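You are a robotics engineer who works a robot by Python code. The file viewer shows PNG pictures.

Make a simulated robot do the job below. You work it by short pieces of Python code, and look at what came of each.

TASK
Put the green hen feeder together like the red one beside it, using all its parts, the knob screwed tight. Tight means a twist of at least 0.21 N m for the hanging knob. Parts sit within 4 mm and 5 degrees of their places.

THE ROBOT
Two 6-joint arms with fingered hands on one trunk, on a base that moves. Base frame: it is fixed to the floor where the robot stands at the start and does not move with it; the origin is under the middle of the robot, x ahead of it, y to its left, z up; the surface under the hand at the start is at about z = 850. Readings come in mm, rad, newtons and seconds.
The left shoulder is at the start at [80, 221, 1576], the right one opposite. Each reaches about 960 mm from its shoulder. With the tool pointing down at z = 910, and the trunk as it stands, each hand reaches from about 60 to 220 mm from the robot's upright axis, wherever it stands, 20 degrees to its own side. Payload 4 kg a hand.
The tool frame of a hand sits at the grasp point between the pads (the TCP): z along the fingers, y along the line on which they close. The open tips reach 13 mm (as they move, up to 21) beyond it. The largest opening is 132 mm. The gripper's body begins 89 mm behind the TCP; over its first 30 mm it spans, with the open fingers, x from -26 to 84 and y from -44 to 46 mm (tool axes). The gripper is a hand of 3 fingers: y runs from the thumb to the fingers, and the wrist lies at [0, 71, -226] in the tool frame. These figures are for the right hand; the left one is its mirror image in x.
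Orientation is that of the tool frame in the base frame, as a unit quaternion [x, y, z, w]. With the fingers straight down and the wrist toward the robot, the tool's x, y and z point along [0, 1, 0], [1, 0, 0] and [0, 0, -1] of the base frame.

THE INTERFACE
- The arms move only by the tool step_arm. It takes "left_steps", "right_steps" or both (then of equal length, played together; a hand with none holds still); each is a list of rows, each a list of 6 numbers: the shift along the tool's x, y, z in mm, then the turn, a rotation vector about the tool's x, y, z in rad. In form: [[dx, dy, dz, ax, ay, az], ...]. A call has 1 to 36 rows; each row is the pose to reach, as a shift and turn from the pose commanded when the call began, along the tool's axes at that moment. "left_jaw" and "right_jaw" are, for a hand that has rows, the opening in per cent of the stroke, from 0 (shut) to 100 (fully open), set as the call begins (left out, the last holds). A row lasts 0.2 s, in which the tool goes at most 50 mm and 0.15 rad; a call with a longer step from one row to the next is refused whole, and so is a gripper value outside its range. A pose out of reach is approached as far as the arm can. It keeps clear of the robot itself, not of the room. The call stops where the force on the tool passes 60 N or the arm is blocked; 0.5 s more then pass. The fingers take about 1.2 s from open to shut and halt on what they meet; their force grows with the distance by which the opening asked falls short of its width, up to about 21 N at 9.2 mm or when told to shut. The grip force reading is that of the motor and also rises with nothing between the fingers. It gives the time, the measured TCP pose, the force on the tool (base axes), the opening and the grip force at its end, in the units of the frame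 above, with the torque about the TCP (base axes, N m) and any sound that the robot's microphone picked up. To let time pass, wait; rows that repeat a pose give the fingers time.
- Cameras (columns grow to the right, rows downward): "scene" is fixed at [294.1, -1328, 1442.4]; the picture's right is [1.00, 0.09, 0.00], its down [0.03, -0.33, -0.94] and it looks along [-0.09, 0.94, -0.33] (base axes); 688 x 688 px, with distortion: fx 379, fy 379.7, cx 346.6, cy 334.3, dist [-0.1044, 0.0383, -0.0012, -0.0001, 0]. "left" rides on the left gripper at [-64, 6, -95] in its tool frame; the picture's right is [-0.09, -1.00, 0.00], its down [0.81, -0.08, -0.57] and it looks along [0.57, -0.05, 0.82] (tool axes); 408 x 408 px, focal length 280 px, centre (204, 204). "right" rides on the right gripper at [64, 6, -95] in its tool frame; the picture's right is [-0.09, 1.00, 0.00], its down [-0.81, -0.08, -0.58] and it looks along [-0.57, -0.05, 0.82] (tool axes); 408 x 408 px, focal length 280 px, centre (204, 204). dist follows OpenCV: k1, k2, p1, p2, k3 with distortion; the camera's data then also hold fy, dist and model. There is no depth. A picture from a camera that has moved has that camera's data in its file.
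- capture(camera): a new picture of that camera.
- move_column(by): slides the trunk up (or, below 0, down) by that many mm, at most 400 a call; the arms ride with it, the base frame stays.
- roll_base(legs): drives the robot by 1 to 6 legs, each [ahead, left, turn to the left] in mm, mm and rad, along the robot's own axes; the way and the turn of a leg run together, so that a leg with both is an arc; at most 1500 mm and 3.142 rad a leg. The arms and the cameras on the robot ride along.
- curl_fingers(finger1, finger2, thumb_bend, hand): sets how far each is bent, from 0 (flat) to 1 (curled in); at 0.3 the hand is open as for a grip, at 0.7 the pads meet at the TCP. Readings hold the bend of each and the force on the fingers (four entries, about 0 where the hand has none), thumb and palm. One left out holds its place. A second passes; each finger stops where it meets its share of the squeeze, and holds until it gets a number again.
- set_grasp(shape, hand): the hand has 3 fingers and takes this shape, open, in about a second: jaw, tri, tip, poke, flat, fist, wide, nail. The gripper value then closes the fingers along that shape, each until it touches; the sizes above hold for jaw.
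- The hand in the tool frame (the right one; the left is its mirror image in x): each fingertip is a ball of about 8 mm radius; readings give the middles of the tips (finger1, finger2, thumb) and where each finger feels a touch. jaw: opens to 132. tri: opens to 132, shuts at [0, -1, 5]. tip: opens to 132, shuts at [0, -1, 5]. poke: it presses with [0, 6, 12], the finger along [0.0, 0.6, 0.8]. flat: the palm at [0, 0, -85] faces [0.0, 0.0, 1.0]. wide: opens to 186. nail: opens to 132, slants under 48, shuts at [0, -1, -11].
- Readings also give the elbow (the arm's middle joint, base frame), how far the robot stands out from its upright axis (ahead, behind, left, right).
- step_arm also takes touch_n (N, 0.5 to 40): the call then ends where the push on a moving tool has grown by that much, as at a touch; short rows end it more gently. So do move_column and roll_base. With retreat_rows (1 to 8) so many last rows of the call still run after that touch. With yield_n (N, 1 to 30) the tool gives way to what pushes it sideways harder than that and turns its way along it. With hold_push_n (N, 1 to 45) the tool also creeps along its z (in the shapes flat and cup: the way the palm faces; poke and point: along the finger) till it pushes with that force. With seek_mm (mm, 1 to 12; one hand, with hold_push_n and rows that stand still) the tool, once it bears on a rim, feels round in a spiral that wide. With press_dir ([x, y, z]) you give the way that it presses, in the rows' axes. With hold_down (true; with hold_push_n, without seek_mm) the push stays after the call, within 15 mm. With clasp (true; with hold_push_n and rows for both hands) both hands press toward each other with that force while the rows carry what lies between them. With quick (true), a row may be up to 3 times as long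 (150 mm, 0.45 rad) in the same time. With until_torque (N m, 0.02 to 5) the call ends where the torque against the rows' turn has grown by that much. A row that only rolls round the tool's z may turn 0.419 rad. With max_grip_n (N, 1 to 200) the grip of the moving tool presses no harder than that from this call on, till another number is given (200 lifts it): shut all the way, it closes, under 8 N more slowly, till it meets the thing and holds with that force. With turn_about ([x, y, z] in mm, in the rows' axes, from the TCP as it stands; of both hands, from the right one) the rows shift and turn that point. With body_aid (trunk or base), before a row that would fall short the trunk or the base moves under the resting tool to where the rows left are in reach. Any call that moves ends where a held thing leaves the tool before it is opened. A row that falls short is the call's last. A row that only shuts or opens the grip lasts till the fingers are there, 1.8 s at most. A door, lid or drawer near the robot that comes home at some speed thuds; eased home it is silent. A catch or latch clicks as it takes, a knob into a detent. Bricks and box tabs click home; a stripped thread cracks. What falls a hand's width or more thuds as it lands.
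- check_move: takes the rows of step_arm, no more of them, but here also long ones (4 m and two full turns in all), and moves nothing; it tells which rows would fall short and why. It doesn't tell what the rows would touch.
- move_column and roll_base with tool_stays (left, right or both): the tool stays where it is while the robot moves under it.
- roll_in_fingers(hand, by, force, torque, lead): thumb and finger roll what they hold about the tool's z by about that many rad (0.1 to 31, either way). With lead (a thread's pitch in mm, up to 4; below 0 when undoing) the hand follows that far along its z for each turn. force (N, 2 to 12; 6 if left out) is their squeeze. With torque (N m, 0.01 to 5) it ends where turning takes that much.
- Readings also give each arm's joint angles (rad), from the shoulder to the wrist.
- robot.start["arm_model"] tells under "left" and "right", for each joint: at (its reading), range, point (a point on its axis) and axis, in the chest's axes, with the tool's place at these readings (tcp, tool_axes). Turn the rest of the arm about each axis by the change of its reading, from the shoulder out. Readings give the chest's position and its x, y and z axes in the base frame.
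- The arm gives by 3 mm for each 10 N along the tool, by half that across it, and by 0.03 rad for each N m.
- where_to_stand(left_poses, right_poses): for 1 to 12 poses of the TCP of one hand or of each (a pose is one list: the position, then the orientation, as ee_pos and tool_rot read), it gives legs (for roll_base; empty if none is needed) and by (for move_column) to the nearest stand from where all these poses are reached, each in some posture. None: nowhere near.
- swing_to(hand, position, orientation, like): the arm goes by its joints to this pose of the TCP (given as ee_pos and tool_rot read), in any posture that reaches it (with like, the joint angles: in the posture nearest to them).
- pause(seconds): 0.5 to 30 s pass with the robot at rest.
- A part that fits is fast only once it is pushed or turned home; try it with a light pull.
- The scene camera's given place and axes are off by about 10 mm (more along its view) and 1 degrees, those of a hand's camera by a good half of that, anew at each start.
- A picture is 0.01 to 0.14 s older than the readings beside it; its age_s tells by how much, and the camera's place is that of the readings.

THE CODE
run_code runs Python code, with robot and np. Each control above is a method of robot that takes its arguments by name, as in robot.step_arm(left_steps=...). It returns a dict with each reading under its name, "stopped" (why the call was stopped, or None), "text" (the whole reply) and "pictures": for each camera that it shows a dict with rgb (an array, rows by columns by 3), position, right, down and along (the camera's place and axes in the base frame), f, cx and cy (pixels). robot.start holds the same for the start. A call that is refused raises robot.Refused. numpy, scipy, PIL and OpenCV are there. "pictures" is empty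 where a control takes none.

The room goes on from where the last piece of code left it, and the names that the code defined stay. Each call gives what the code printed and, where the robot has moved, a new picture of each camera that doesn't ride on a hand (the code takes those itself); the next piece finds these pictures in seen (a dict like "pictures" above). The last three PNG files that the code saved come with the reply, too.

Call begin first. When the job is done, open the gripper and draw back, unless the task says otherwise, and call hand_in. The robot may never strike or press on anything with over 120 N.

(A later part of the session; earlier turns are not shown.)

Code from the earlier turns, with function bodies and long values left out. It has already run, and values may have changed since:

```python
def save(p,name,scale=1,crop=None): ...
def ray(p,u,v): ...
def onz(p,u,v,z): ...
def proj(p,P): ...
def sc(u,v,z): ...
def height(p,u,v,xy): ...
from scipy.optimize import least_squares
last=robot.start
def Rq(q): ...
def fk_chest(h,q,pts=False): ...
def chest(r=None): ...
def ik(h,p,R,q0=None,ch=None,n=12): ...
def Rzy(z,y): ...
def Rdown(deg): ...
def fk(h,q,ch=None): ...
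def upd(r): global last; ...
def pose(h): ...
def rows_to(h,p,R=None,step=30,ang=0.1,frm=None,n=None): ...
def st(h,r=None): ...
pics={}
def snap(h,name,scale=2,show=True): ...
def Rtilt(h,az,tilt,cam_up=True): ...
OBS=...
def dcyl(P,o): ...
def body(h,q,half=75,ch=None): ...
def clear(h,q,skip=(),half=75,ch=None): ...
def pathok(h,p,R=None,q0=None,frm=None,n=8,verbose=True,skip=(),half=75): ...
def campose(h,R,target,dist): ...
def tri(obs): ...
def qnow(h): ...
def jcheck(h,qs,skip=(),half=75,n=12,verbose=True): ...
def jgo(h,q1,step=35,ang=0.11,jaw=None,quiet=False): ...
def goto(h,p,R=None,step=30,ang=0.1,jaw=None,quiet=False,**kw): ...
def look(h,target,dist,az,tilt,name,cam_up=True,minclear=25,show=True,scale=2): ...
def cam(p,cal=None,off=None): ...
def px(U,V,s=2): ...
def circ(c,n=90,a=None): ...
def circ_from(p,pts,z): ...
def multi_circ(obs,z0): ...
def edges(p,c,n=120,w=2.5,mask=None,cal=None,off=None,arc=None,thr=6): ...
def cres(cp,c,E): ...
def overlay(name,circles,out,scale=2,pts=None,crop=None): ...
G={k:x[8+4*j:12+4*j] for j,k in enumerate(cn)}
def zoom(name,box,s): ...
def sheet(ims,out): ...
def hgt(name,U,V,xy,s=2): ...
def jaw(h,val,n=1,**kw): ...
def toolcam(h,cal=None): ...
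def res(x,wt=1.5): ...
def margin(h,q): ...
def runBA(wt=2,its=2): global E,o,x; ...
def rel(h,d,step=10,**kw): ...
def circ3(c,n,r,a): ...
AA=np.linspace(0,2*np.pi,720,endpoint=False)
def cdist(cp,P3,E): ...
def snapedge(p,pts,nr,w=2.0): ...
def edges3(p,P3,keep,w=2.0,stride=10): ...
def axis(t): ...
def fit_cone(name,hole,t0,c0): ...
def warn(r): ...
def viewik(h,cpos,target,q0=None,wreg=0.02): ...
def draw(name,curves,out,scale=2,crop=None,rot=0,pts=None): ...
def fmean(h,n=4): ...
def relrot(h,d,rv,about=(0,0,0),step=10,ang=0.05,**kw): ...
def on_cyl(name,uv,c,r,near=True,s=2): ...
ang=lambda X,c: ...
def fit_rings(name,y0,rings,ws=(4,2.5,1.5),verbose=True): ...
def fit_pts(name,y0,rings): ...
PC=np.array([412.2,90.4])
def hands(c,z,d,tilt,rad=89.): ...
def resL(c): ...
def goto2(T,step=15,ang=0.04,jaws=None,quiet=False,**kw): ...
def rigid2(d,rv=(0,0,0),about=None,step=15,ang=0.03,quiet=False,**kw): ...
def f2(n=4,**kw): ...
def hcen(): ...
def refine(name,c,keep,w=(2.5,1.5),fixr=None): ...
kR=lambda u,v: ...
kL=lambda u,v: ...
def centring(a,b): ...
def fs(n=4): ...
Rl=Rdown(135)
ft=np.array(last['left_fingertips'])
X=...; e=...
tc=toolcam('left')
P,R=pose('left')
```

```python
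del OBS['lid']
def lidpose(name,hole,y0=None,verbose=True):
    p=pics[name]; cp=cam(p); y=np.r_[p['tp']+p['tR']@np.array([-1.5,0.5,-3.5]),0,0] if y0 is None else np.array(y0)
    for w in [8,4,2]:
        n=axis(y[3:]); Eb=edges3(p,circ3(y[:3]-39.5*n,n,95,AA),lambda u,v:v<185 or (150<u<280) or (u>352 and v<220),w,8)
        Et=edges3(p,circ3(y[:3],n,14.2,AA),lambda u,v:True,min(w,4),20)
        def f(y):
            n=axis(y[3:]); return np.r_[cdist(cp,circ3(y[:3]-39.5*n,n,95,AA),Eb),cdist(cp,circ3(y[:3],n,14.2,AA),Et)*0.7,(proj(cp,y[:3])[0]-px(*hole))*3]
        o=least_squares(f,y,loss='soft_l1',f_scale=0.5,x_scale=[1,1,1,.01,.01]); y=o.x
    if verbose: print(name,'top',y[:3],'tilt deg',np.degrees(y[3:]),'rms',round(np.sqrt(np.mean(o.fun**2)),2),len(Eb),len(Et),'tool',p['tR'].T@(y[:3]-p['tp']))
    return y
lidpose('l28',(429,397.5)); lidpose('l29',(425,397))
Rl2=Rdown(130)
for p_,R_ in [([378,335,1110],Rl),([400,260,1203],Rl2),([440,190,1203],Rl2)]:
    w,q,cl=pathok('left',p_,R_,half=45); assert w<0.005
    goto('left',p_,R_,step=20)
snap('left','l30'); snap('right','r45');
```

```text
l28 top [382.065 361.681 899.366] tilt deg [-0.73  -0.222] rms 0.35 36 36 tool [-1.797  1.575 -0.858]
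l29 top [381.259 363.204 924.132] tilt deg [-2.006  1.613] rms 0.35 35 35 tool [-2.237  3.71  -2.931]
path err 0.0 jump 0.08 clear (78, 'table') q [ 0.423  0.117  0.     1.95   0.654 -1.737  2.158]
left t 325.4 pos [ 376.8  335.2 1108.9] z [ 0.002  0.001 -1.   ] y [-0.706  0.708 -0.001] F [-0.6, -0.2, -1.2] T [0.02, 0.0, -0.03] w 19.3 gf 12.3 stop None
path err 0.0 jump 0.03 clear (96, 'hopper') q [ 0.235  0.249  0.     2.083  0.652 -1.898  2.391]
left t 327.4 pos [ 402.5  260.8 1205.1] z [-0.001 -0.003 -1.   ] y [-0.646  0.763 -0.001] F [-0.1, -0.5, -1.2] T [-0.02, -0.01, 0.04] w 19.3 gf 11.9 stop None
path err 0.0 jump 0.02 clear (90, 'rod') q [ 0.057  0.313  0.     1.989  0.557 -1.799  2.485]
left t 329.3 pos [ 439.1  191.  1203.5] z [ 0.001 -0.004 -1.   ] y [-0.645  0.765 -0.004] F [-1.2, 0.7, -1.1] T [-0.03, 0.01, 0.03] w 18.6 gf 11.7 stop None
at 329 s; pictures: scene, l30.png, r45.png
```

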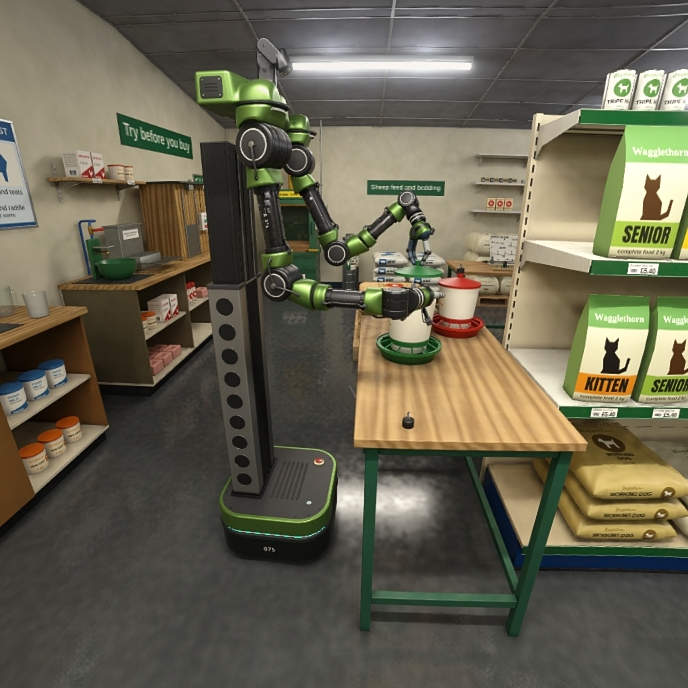

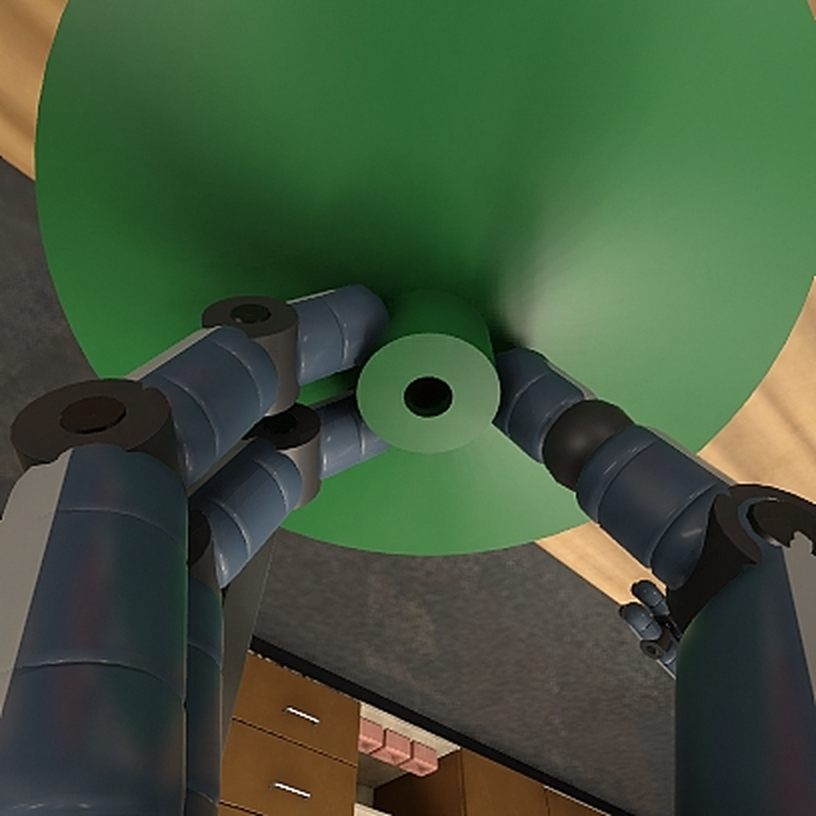

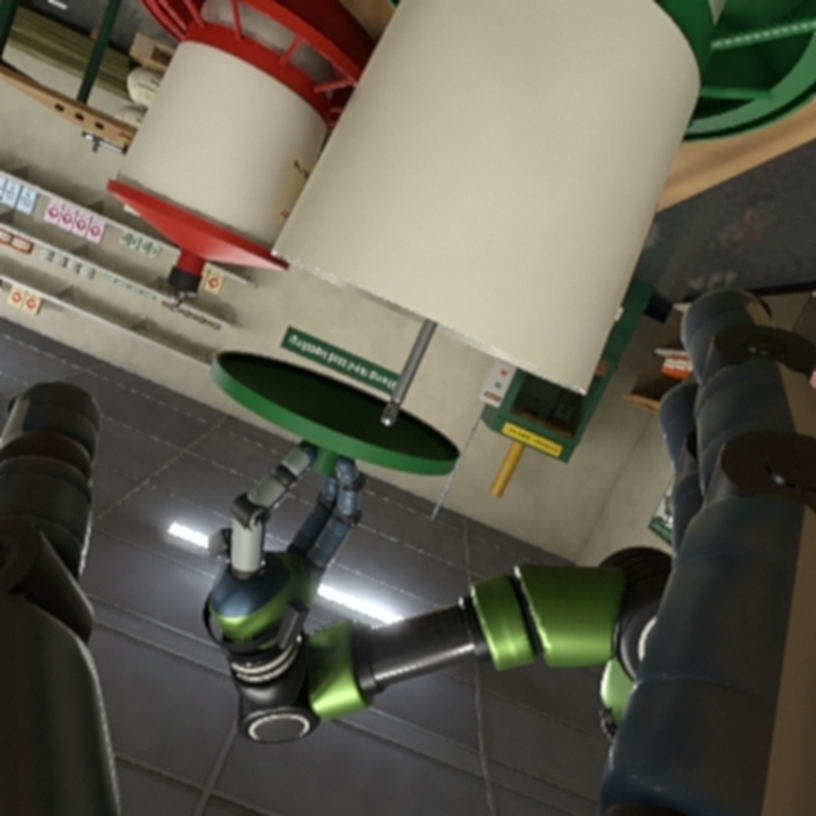

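```python
y=lidpose('l30',(428,396.5))
n=axis(y[3:]); rv=np.cross(n,[0,0,1])
relrot('left',[412.3-y[0],91.2-y[1],-8],rv,about=(-2,2,-3),step=15)
snap('left','l31',show=False); y=lidpose('l31',(428,396.5))
snap('right','r46',show=False)
for cp_ in [[600,-130,1092],[560,-160,1092],[260,-160,1092]]:
    q=viewik('right',np.array(cp_,float),[412,91,1150]); jcheck('right',[q])
n=axis(y[3:])
draw('r46',[circ3(y[:3]-39.5*n,n,95,AA[::8]),circ3(y[:3]-49.5*n,n,95,AA[::8]),circ3(y[:3],n,14.2,AA[::30]),[[*PC,z] for z in range(1080,1139,3)]],'o1.png',scale=5,crop=(90,130,290,290),rot=180);
```

```text
l30 top [ 438.569  192.138 1204.613] tilt deg [-1.332  1.309] rms 0.33 34 33 tool [-0.326  1.209 -1.118]
left t 331.3 pos [ 412.4   89.  1192.2] z [-0.022  0.02  -1.   ] y [-0.646  0.763  0.029] F [-0.5, -0.1, -1.5] T [0.02, -0.01, -0.01] w 18.6 gf 11.9 stop None
l31 top [ 412.616   91.484 1195.137] tilt deg [0.06  0.183] rms 0.34 34 36 tool [-1.757  1.841 -2.891]
q [ 0.08   0.865  0.     0.235  1.613 -1.498  2.036] campos err [-9. -2.  7.] dir err 0.00710528480047562 tcp [ 522.  -43. 1117.]
jclear (69, 'hopper')
q [ 0.127  0.546  0.     0.825  1.588 -1.403  2.357] campos err [-0. -0.  0.] dir err 0.0001798390033135342 tcp [ 503.  -62. 1113.]
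jclear (76, 'hopper')
q [ 0.107 -0.33   0.     1.86   1.419 -0.645  2.922] campos err [ 62. -11. -27.] dir err 0.03532405590803941 tcp [ 355.  -66. 1099.]
jclear (71, 'hopper')
at 331 s; pictures: scene, o1.png
```

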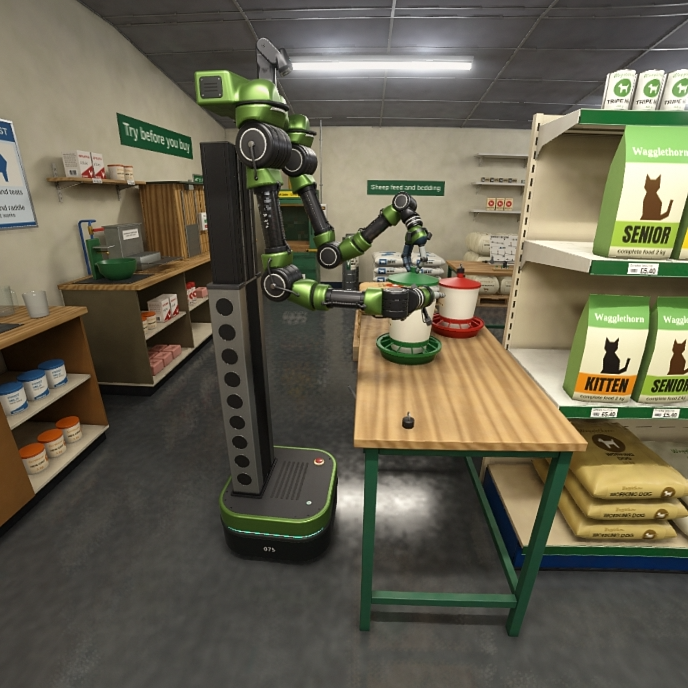

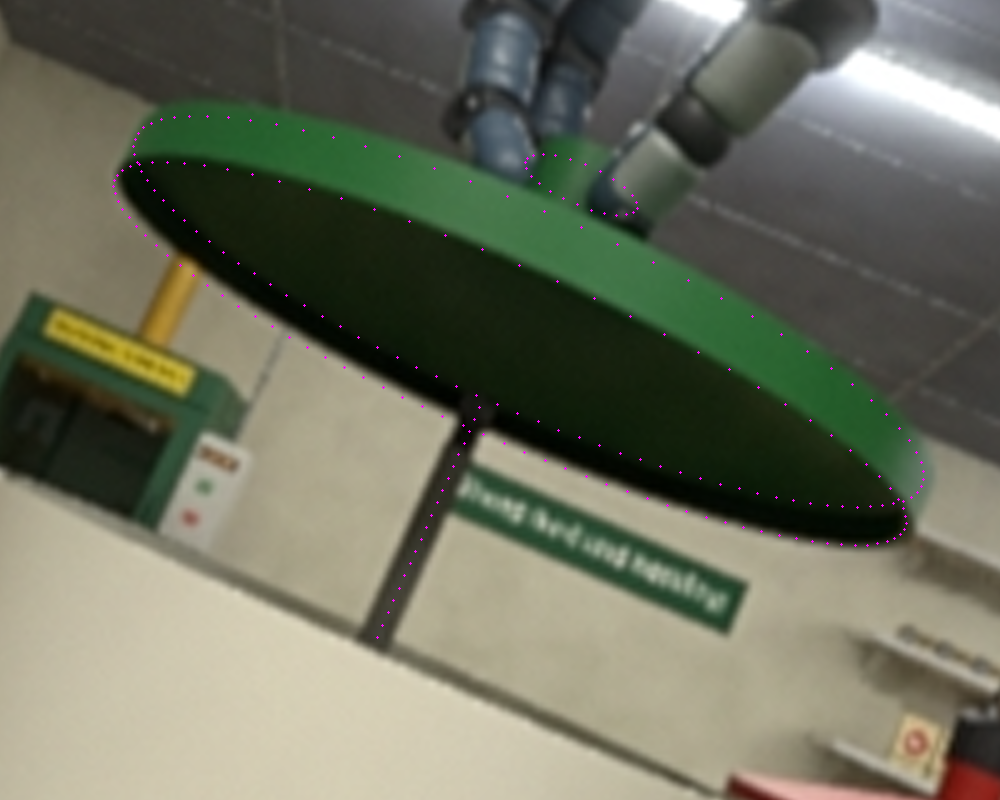

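```python
rel('left',[0,0,-15],step=5); snap('left','l32',show=False); y=lidpose('l32',(428,396.5)); n=axis(y[3:])
ims=[]
for nm,cp_ in [('r47',[570,-150,1092]),('r48',[310,-180,1085])]:
    q=viewik('right',np.array(cp_,float),[412,91,1145]); cl=jcheck('right',[q])
    if cl[0]<40: break
    jgo('right',q,quiet=True); snap('right',nm,show=False)
    ims.append(draw(nm,[circ3(y[:3]-37.5*n,n,96,AA[::8]),circ3(y[:3]-48.5*n,n,96,AA[::8]),[[*PC,z] for z in range(1080,1139,3)]],nm+'.png',scale=5,crop=(90,130,320,290),rot=180))
```

```text
left t 332.3 pos [ 413.    90.5 1179.1] z [-0.022  0.02  -1.   ] y [-0.646  0.763  0.029] F [0.1, -0.7, -0.9] T [0.0, -0.01, 0.01] w 18.6 gf 11.8 stop None
l32 top [ 412.142   92.531 1181.997] tilt deg [0.164 0.189] rms 0.32 34 36 tool [-0.645  2.189 -2.837]
q [ 0.108  0.613  0.     0.715  1.574 -1.429  2.31 ] campos err [-0. -0.  0.] dir err 0.000238268372956183 tcp [ 509.  -55. 1111.]
jclear (73, 'hopper')
q [ 0.125 -0.33   0.     1.907  1.333 -0.662  2.922] campos err [19. -4. -7.] dir err 0.011049000846154074 tcp [ 361.  -77. 1103.]
jclear (49, 'hopper')
at 337 s; pictures: scene, r47.png, r48.png
```

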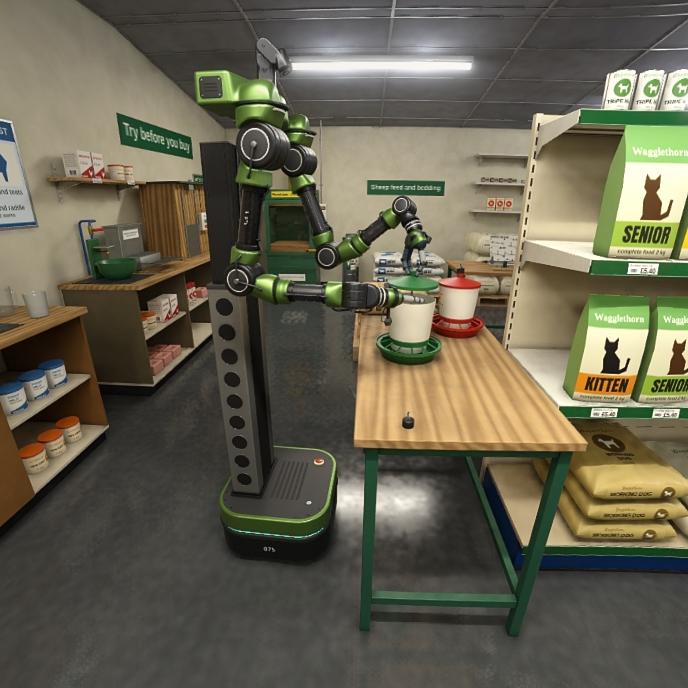

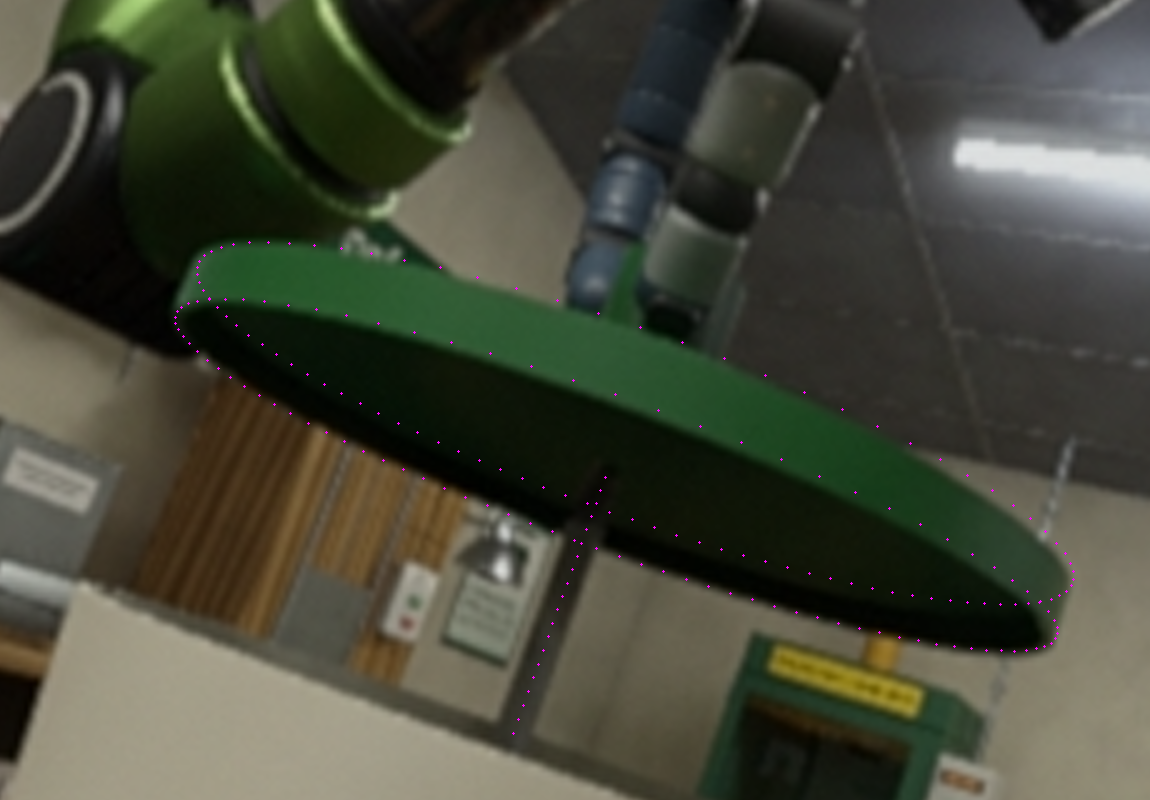

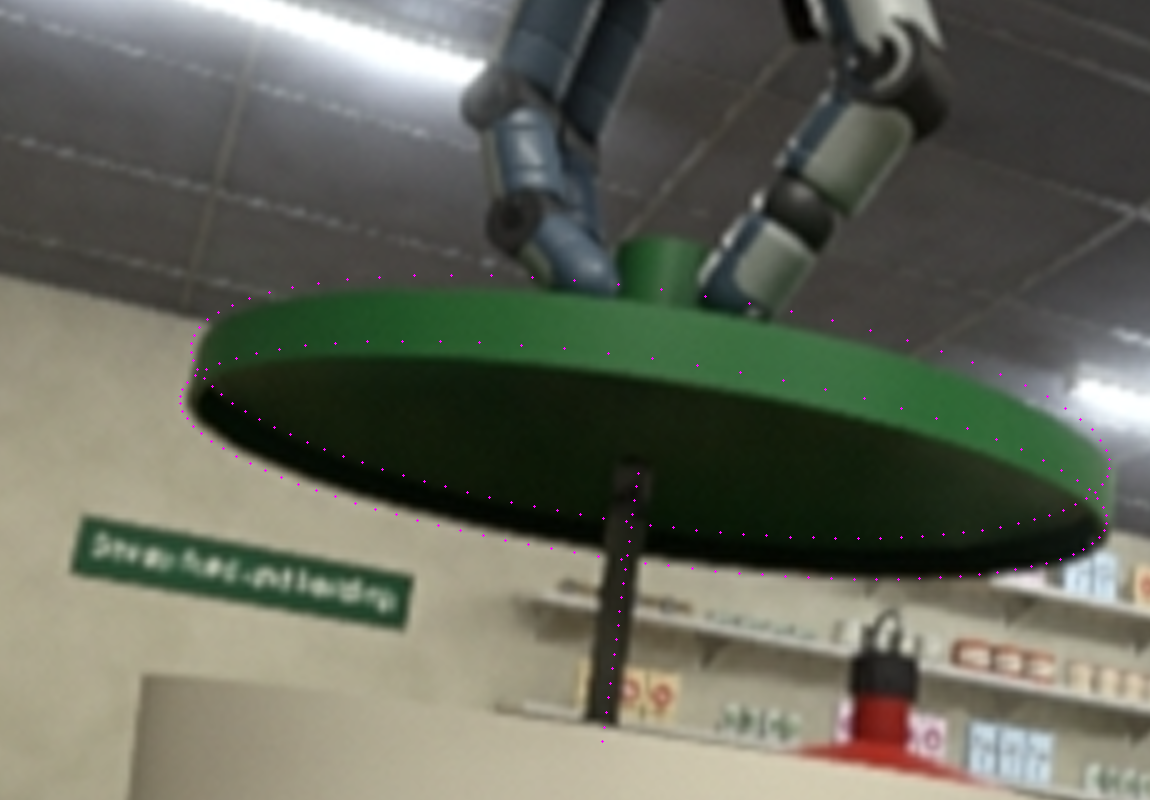

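```python
rel('left',[-0.8,0.8,-12],step=3)
r=rel('left',[0,0,-30],step=1,touch_n=2.2); fmean('left')
snap('left','l33'); snap('right','r49',show=False); sheet([zoom('r49',(90,130,320,290),5).rotate(180)],'z1.png')
```

```text
left t 338.3 pos [ 411.6   92.5 1167.7] z [-0.024  0.025 -0.999] y [-0.644  0.764  0.035] F [0.4, 0.9, -1.3] T [-0.02, 0.03, -0.03] w 19.1 gf 12.1 stop None
left t 344.9 pos [ 412.2   90.3 1139.7] z [-0.024  0.025 -0.999] y [-0.644  0.764  0.035] F [-0.6, -0.4, -0.5] T [0.03, 0.03, 0.0] w 19.1 gf 11.6 stop None
left Fmean [-0.34, -0.18, -0.9] T [-0.04, -0.01, -0.01] w 19.1 ff [7.7, 5.2, 0.0, 0.1, 11.2, 0.0]
at 346 s; pictures: scene, l33.png, z1.png
```

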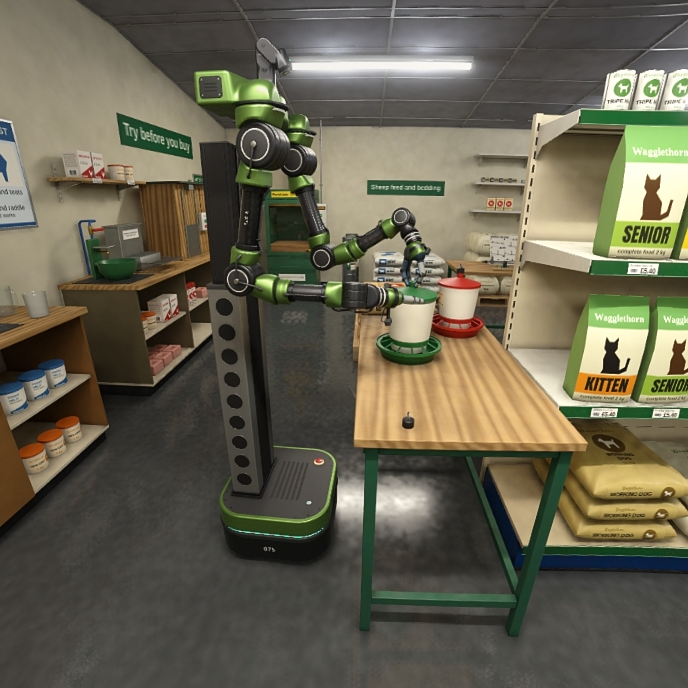

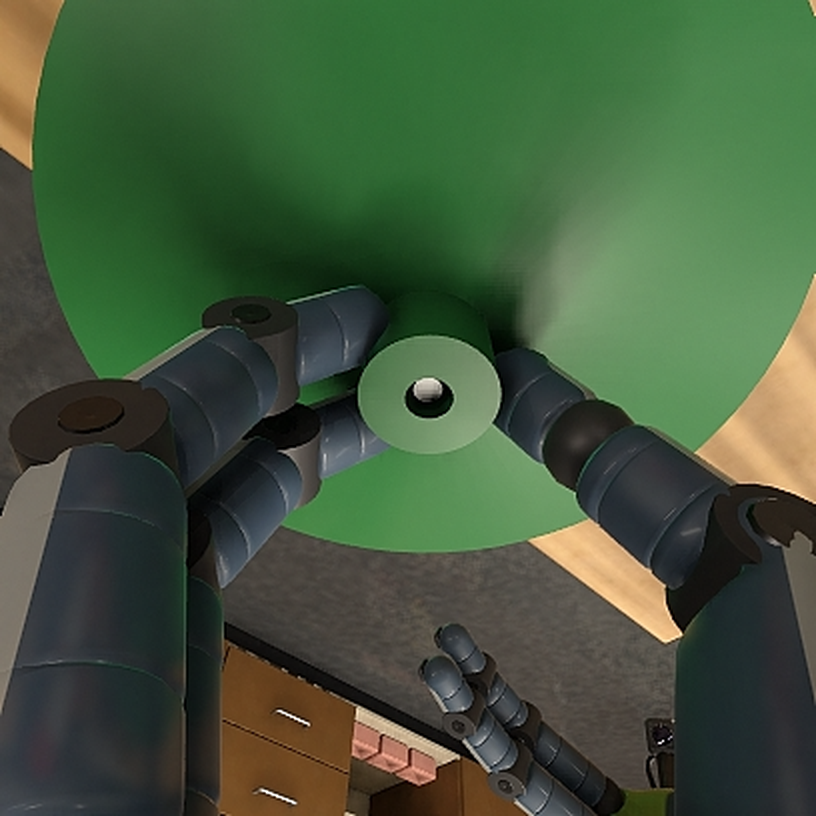

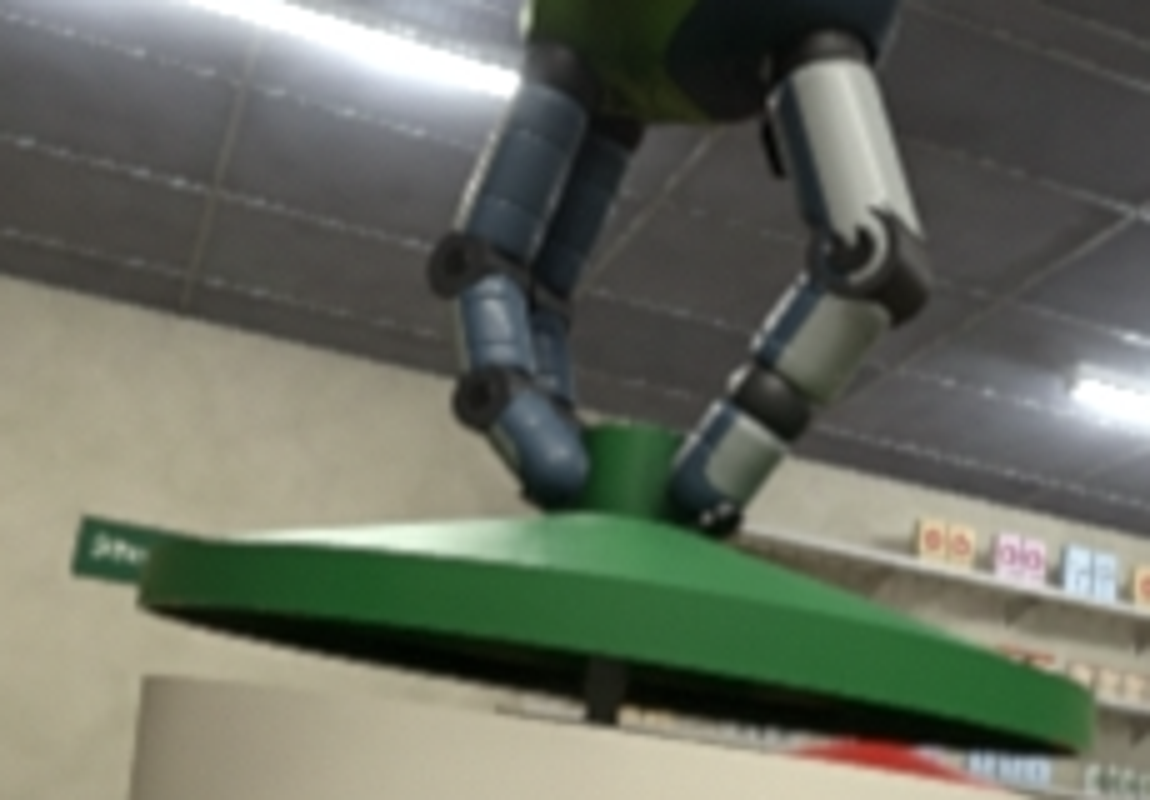

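```python
r=rel('left',[0,0,-24],step=1,touch_n=2.5); fmean('left')
snap('left','l34'); snap('right','r50',show=False); sheet([zoom('r50',(90,110,320,270),5).rotate(180)],'z1.png')
```

```text
>> stopped in row 4 (left hand): the force on the tool changed by as much as was asked; the commanded pose now lies on the row's line, as far along as the tool got
left t 347.1 pos [ 412.9   92.1 1136.9] z [-0.024  0.025 -0.999] y [-0.644  0.764  0.035] F [-1.1, -1.9, 0.4] T [-0.06, 0.03, 0.03] w 19.2 gf 11.6 stop stopped in row 4 (left hand): the force on the tool changed by as much as was asked; the commanded pose now lies on the row's line, as far along as the tool got
left Fmean [-0.06, -1.31, -0.73] T [-0.03, 0.0, 0.01] w 19.2 ff [7.8, 5.3, 0.0, 0.0, 11.3, 0.0]
at 348 s; pictures: scene, l34.png, z1.png
```

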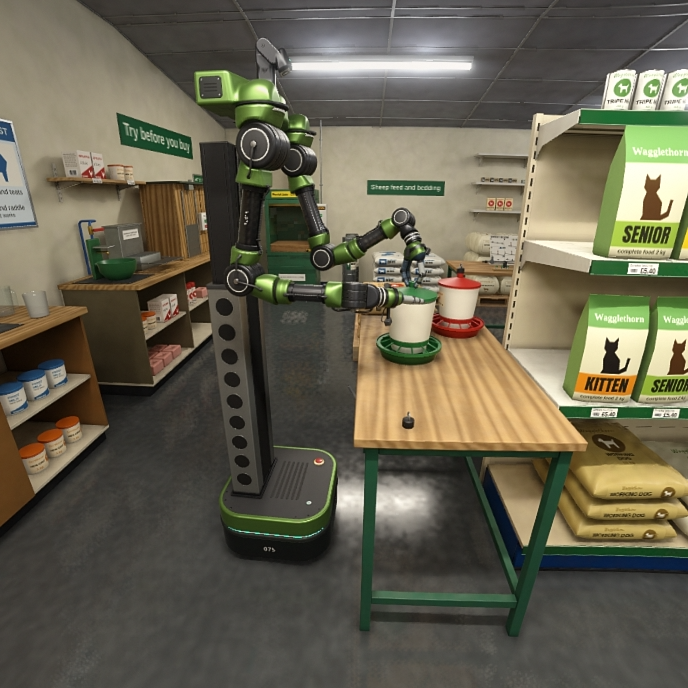

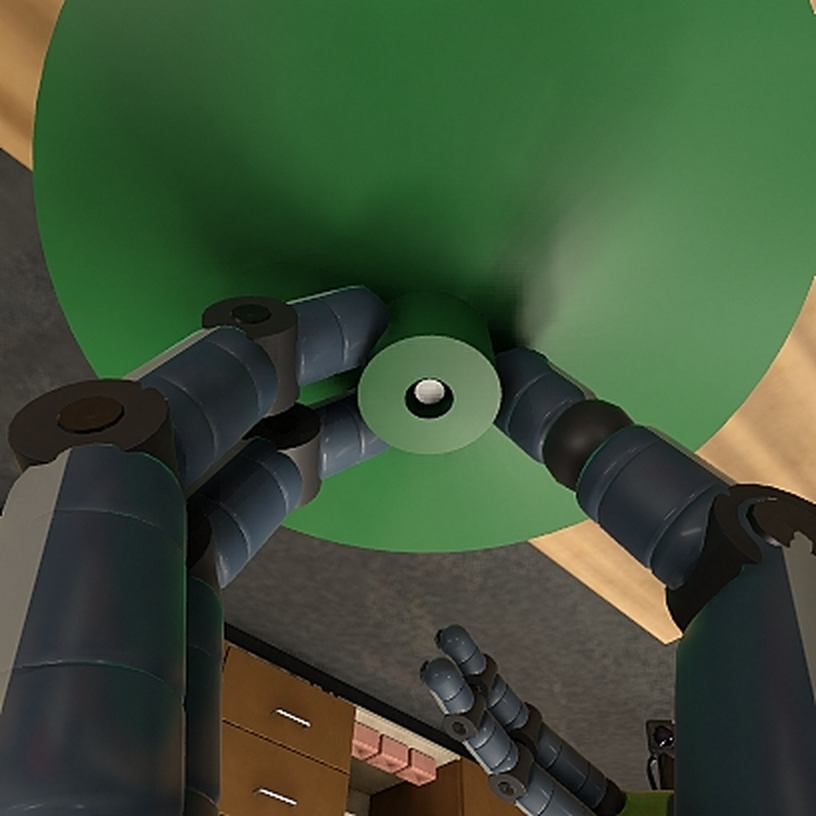

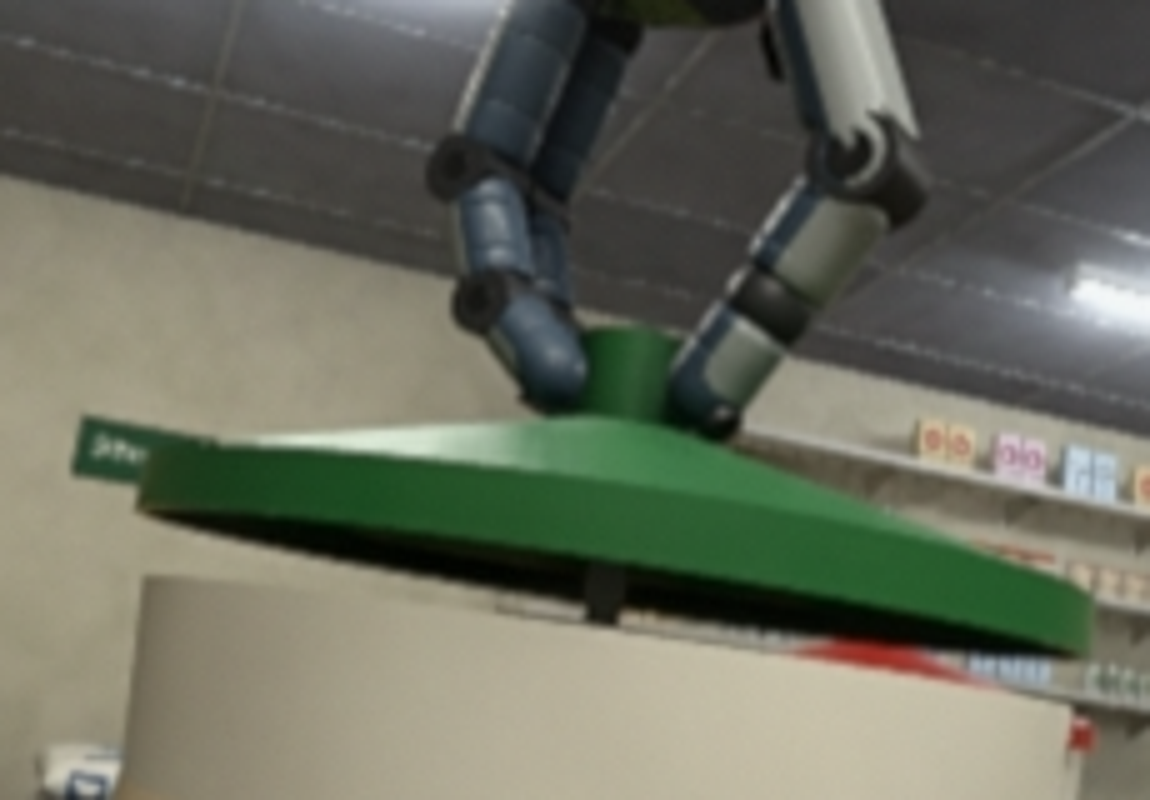

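```python
rel('left',[-0.3,-1.2,0],step=2); fmean('left')
for i in range(14):
    rel('left',[0,0,-2],step=1,quiet=True); F=fmean('left',3); print('    z',last['left_ee_pos'])
    if F[2]>1.0: break
    if np.hypot(*F[:2])>0.8: rel('left',np.r_[np.clip(F[:2]*0.5,-0.7,0.7),0],quiet=True)
snap('left','l35'); snap('right','r51',show=False); sheet([zoom('r51',(90,100,320,260),5).rotate(180)],'z1.png')
```

```text
left t 348.9 pos [ 410.4   89.7 1137.8] z [-0.024  0.025 -0.999] y [-0.644  0.764  0.035] F [-0.5, 0.2, -0.1] T [-0.02, 0.02, -0.02] w 19.2 gf 11.9 stop None
left Fmean [0.08, 0.17, -0.76] T [-0.01, 0.01, 0.02] w 19.2 ff [8.2, 4.8, 0.0, 0.0, 10.6, 0.0]
left Fmean [0.05, 0.14, -0.9] T [-0.02, -0.03, 0.01] w 19.2 ff [8.3, 4.8, 0.1, 0.0, 10.6, 0.0]
    z [411.0, 90.3, 1134.3]
left Fmean [-0.13, -0.14, -1.0] T [0.0, -0.02, 0.0] w 19.2 ff [8.3, 4.7, 0.0, 0.0, 10.6, 0.0]
    z [411.7, 90.7, 1130.7]
left Fmean [-0.56, 0.23, -0.7] T [0.0, 0.01, 0.02] w 19.2 ff [8.3, 4.7, 0.0, 0.1, 10.7, 0.0]
    z [412.4, 89.4, 1131.2]
left Fmean [-0.63, -0.74, -0.3] T [-0.03, 0.0, 0.01] w 19.2 ff [8.0, 5.3, 0.1, 0.0, 10.7, 0.0]
    z [411.8, 90.0, 1128.7]
left Fmean [-0.2, -0.04, -0.72] T [0.0, -0.01, 0.0] w 19.2 ff [8.3, 4.7, 0.1, 0.0, 10.6, 0.0]
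    z [410.1, 90.4, 1126.4]
left Fmean [0.02, -0.07, -1.14] T [-0.01, -0.02, -0.02] w 19.2 ff [8.3, 4.8, 0.0, 0.0, 10.7, 0.0]
    z [410.5, 89.0, 1123.4]
left Fmean [0.16, -0.02, -0.89] T [0.01, -0.03, -0.01] w 19.2 ff [7.8, 5.0, 0.0, 0.0, 10.5, 0.0]
    z [410.0, 89.7, 1122.8]
left Fmean [-0.14, -0.06, -1.17] T [0.0, 0.01, -0.02] w 19.2 ff [7.7, 5.2, 0.0, 0.1, 10.4, 0.0]
    z [411.5, 90.4, 1120.0]
left Fmean [-0.2, 0.16, -0.92] T [-0.01, -0.03, 0.05] w 19.2 ff [7.7, 5.2, 0.0, 0.1, 10.5, 0.1]
    z [410.8, 89.1, 1119.5]
left Fmean [-0.27, 0.8, 3.14] T [0.05, 0.01, 0.01] w 18.8 ff [9.1, 5.9, 0.0, 0.0, 10.8, 0.0]
    z [411.7, 90.1, 1118.1]
at 364 s; pictures: scene, l35.png, z1.png
```

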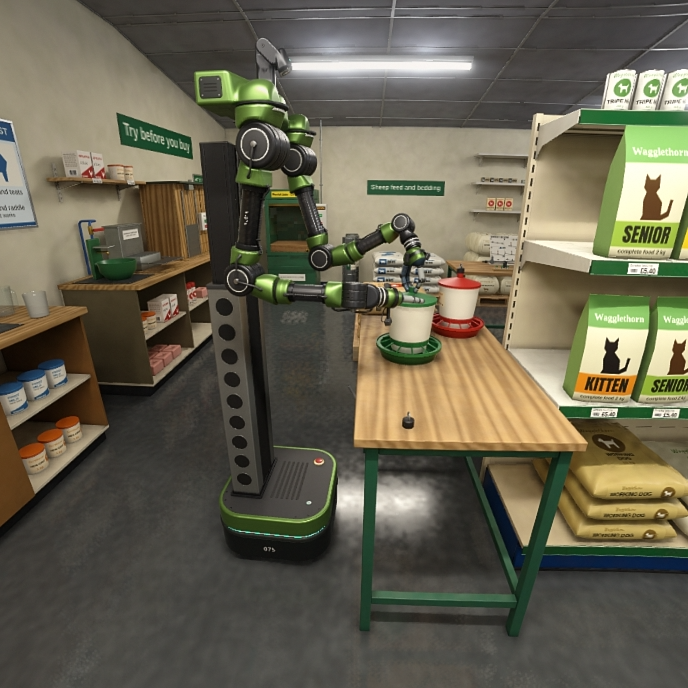

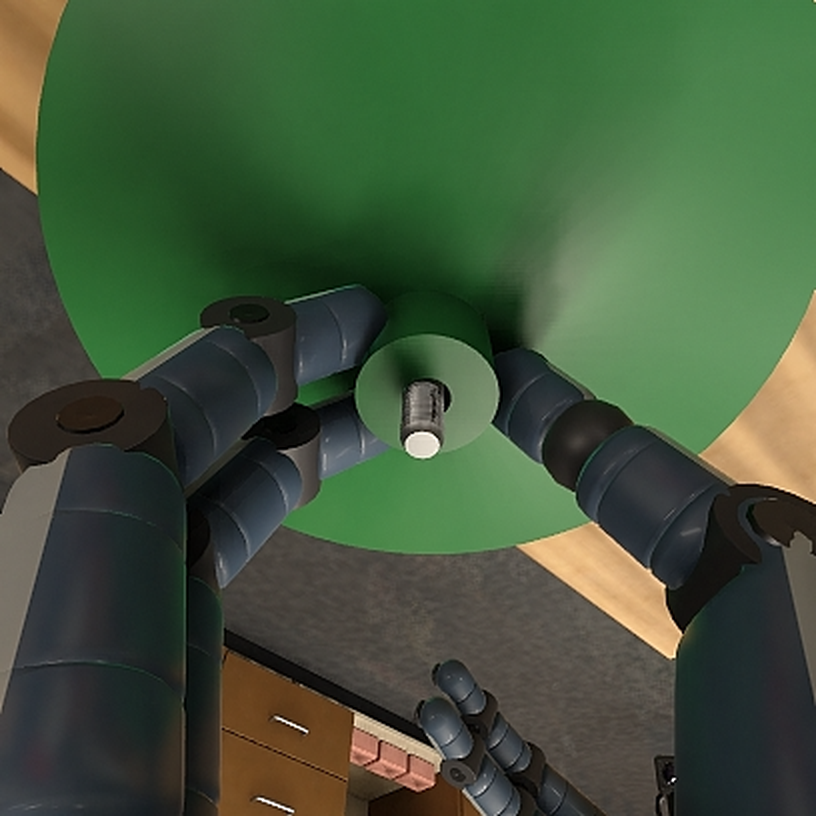

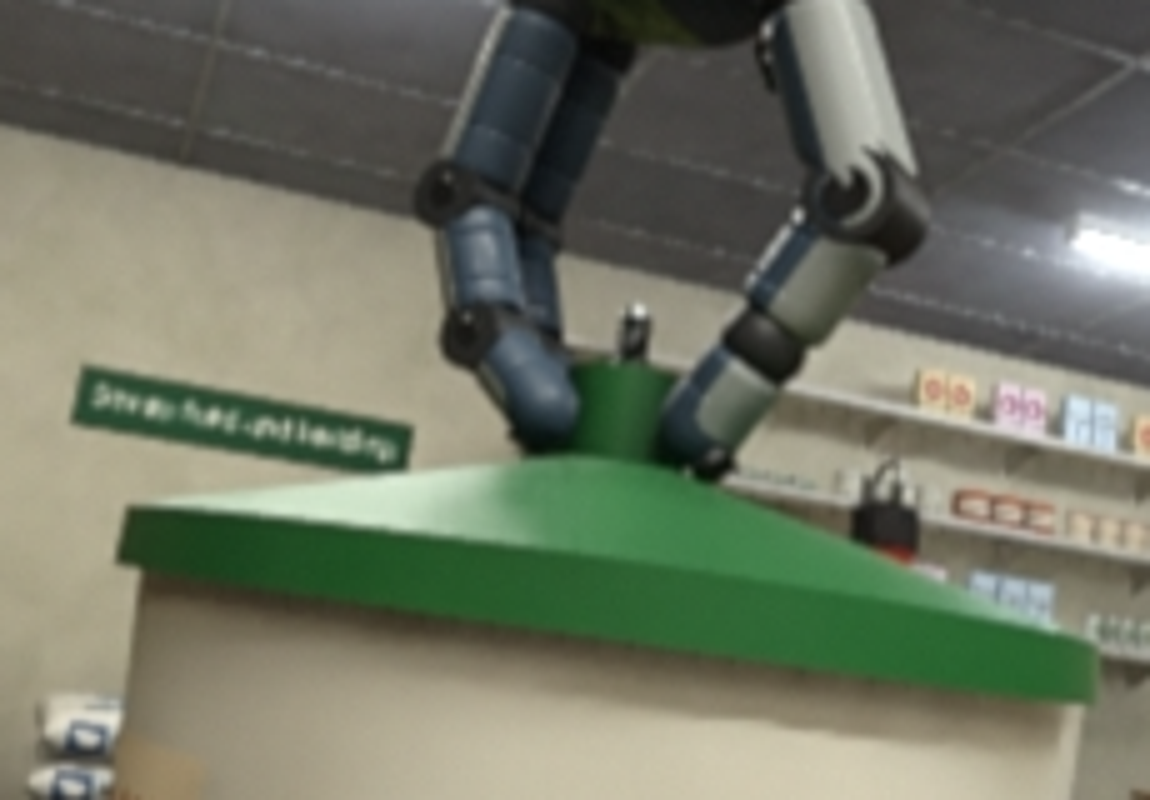

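```python
jaw('left',45,n=3)
rel('left',[0,0,45],step=8,touch_n=4)
snap('left','l36'); snap('right','r52',show=False); sheet([zoom('r52',(90,100,320,260),5)],'z1.png')
```

```text
left w 58.9 gf 0.0 tips [[-11.5, 37.8, 4.8], [12.3, 37.0, 5.0], [0.2, -38.9, 3.7]] ff [0.1, 0.0, 0.0, 0.0, 0.0, 0.0] bend [0.52, 0.52, 0.52]
left t 368.4 pos [ 410.5   89.4 1162. ] z [-0.022  0.024 -0.999] y [-0.646  0.763  0.032] F [0.9, 0.4, -0.9] T [-0.01, -0.03, -0.01] w 58.9 gf 0.1 stop None
at 368 s; pictures: scene, l36.png, z1.png
```

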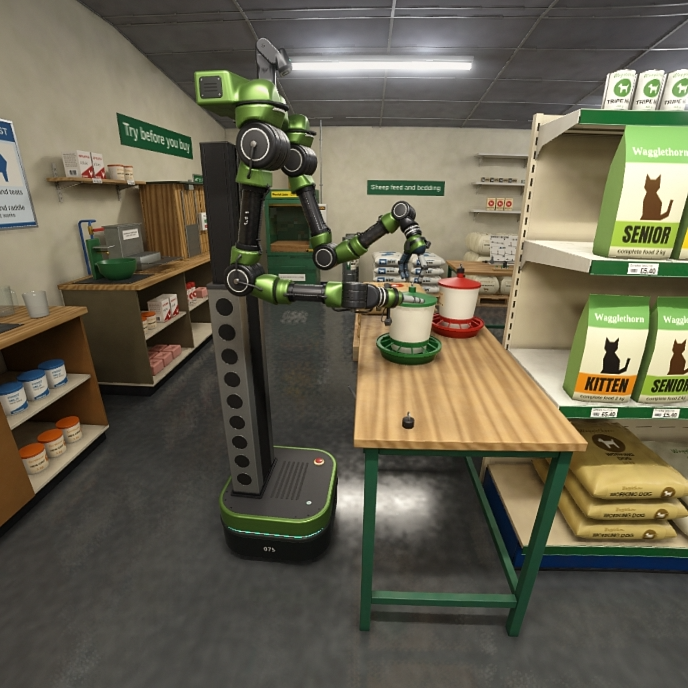

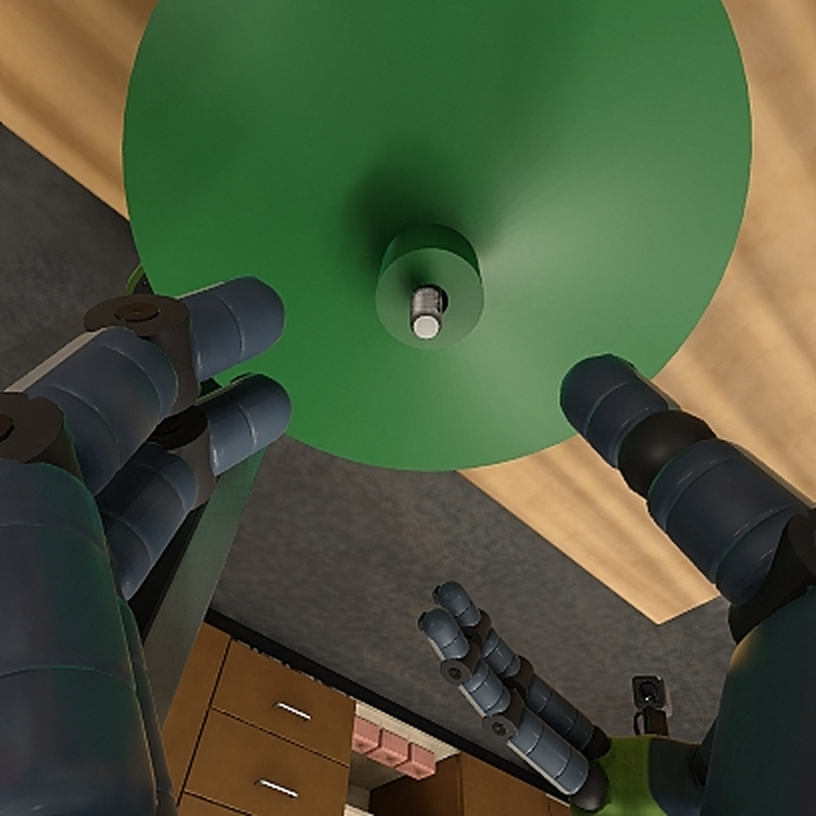

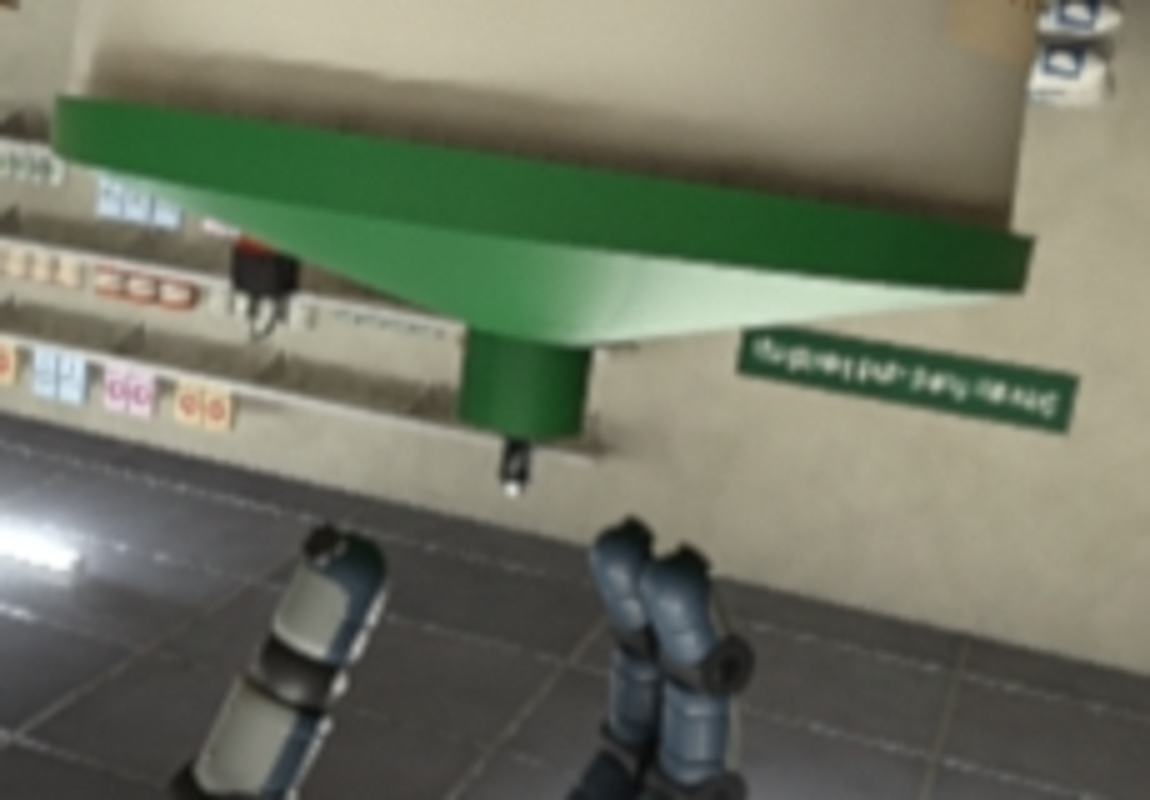

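```python
RT,e=tri([(cam(pics['l36']),*px(426,327)),(cam(pics['l35']),*px(422,444)),(cam(pics['r52']),90+513/5-.5,100+497/5-.5),(cam(pics['r45']),*px(386,425))]); print('rod tip',RT,e)
print('boss top',height(cam(pics['r52']),90+520/5-.5,100+441/5-.5,PC+np.array([-4,-13.5])),'lid edge',height(cam(pics['r52']),90+540/5-.5,100+158/5-.5,PC+np.array([-28,-92])))
OBS['hopper']=(*PC,97,850,1085); OBS['lidtop']=(*PC,50,850,1100); OBS['boss']=(*PC,15,850,1124)
P,R=pose('left'); pathok('left',P+[-10,170,30],R); goto('left',P+[-10,170,30],R,jaw=100)
q=viewik('left',np.array([380,345,1140.]),[412,91,1145],q0=[0.66,-0.1,0,1.75,1.5,-1.2,2.5]); cl=jcheck('left',[q])
if cl[0]>30: jgo('left',q)
snap('left','l37')
KN,e=tri([(cam(pics['r9']),*px(571,402)),(cam(pics['r6']),*px(518,701))]); print('knob',KN,e)
for yaw in range(100,230,15):
    print(yaw,[ (lambda qe:(qe[0].round(2).tolist(),round(qe[1],3)))(ik('right',np.array(p,float),Rdown(yaw),q0=[0,0.2,0,1.6,-0.5,-1.4,-2.3])) for p in [(381,-425,868),(412,91,1145)]])
```

```text
rod tip [ 412.394   93.723 1141.206] [0.5, 0.8, 1.0, 0.6]
boss top [ 406.941   77.315 1126.312] lid edge [ 383.578   -1.387 1070.884]
path err 0.0 jump 0.05 clear (36, 'rod') q [ 0.218  0.246  0.     2.06   0.614 -1.892  2.381]
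left t 370.2 pos [ 403.1  260.4 1189.6] z [-0.023  0.023 -0.999] y [-0.644  0.764  0.033] F [0.3, -0.2, 0.8] T [0.0, -0.02, -0.01] w 132.1 gf 0.0 stop None
q [ 0.57  -0.11   0.     1.832  1.494 -1.172  2.484] campos err [ 0.  0. -0.] dir err 9.991637917422565e-06 tcp [ 395.  231. 1141.]
jclear (44, 'hopper')
left t 373.0 pos [ 393.2  230.6 1142.7] z [ 0.381 -0.788 -0.484] y [-0.831 -0.062 -0.553] F [0.0, -0.4, 0.4] T [-0.03, -0.04, 0.01] w 132.1 gf 0.1 stop None
  q [ 0.571 -0.108  0.     1.834  1.489 -1.175  2.491] want [ 0.57  -0.11   0.     1.832  1.494 -1.172  2.484]
knob [ 383.714 -422.008  865.389] [0.3, 0.3]
100 [([0.32, 0.18, 0.0, 1.16, -0.7, -1.08, -1.81], np.float64(0.0)), ([-0.71, 0.55, 0.0, 1.37, -0.73, -2.01, -1.42], np.float64(0.219))]
115 [([0.35, 0.13, 0.0, 1.22, -0.61, -0.92, -2.08], np.float64(0.0)), ([-0.73, 0.55, 0.0, 1.41, -0.76, -2.01, -1.62], np.float64(0.056))]
130 [([0.38, 0.1, 0.0, 1.26, -0.45, -0.77, -2.42], np.float64(0.0)), ([-0.74, 0.52, 0.0, 1.48, -0.75, -1.92, -1.83], np.float64(0.0))]
145 [([0.43, 0.08, 0.0, 1.28, -0.19, -0.68, -2.85], np.float64(0.0)), ([-0.73, 0.47, 0.0, 1.56, -0.69, -1.78, -2.03], np.float64(0.0))]
160 [([0.39, 0.07, 0.0, 1.28, -0.17, -0.65, -3.0], np.float64(0.14)), ([-0.72, 0.42, 0.0, 1.63, -0.6, -1.65, -2.25], np.float64(0.0))]
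175 [([0.31, 0.06, 0.0, 1.26, -0.29, -0.58, -3.0], np.float64(0.339)), ([-0.7, 0.39, 0.0, 1.68, -0.47, -1.54, -2.47], np.float64(0.0))]
190 [([0.25, 0.03, 0.0, 1.22, -0.44, -0.46, -3.0], np.float64(0.527)), ([-0.67, 0.36, 0.0, 1.73, -0.31, -1.46, -2.71], np.float64(0.0))]
205 [([0.21, 0.0, 0.0, 1.14, -0.64, -0.26, -3.0], np.float64(0.697)), ([-0.63, 0.35, 0.0, 1.75, -0.12, -1.41, -2.97], np.float64(0.0))]
220 [([0.6, 0.22, 0.0, 1.1, -2.42, 1.21, -1.53], np.float64(0.0)), ([-0.65, 0.33, 0.0, 1.76, -0.08, -1.39, -3.0], np.float64(0.215))]
at 373 s; pictures: scene, l37.png
```

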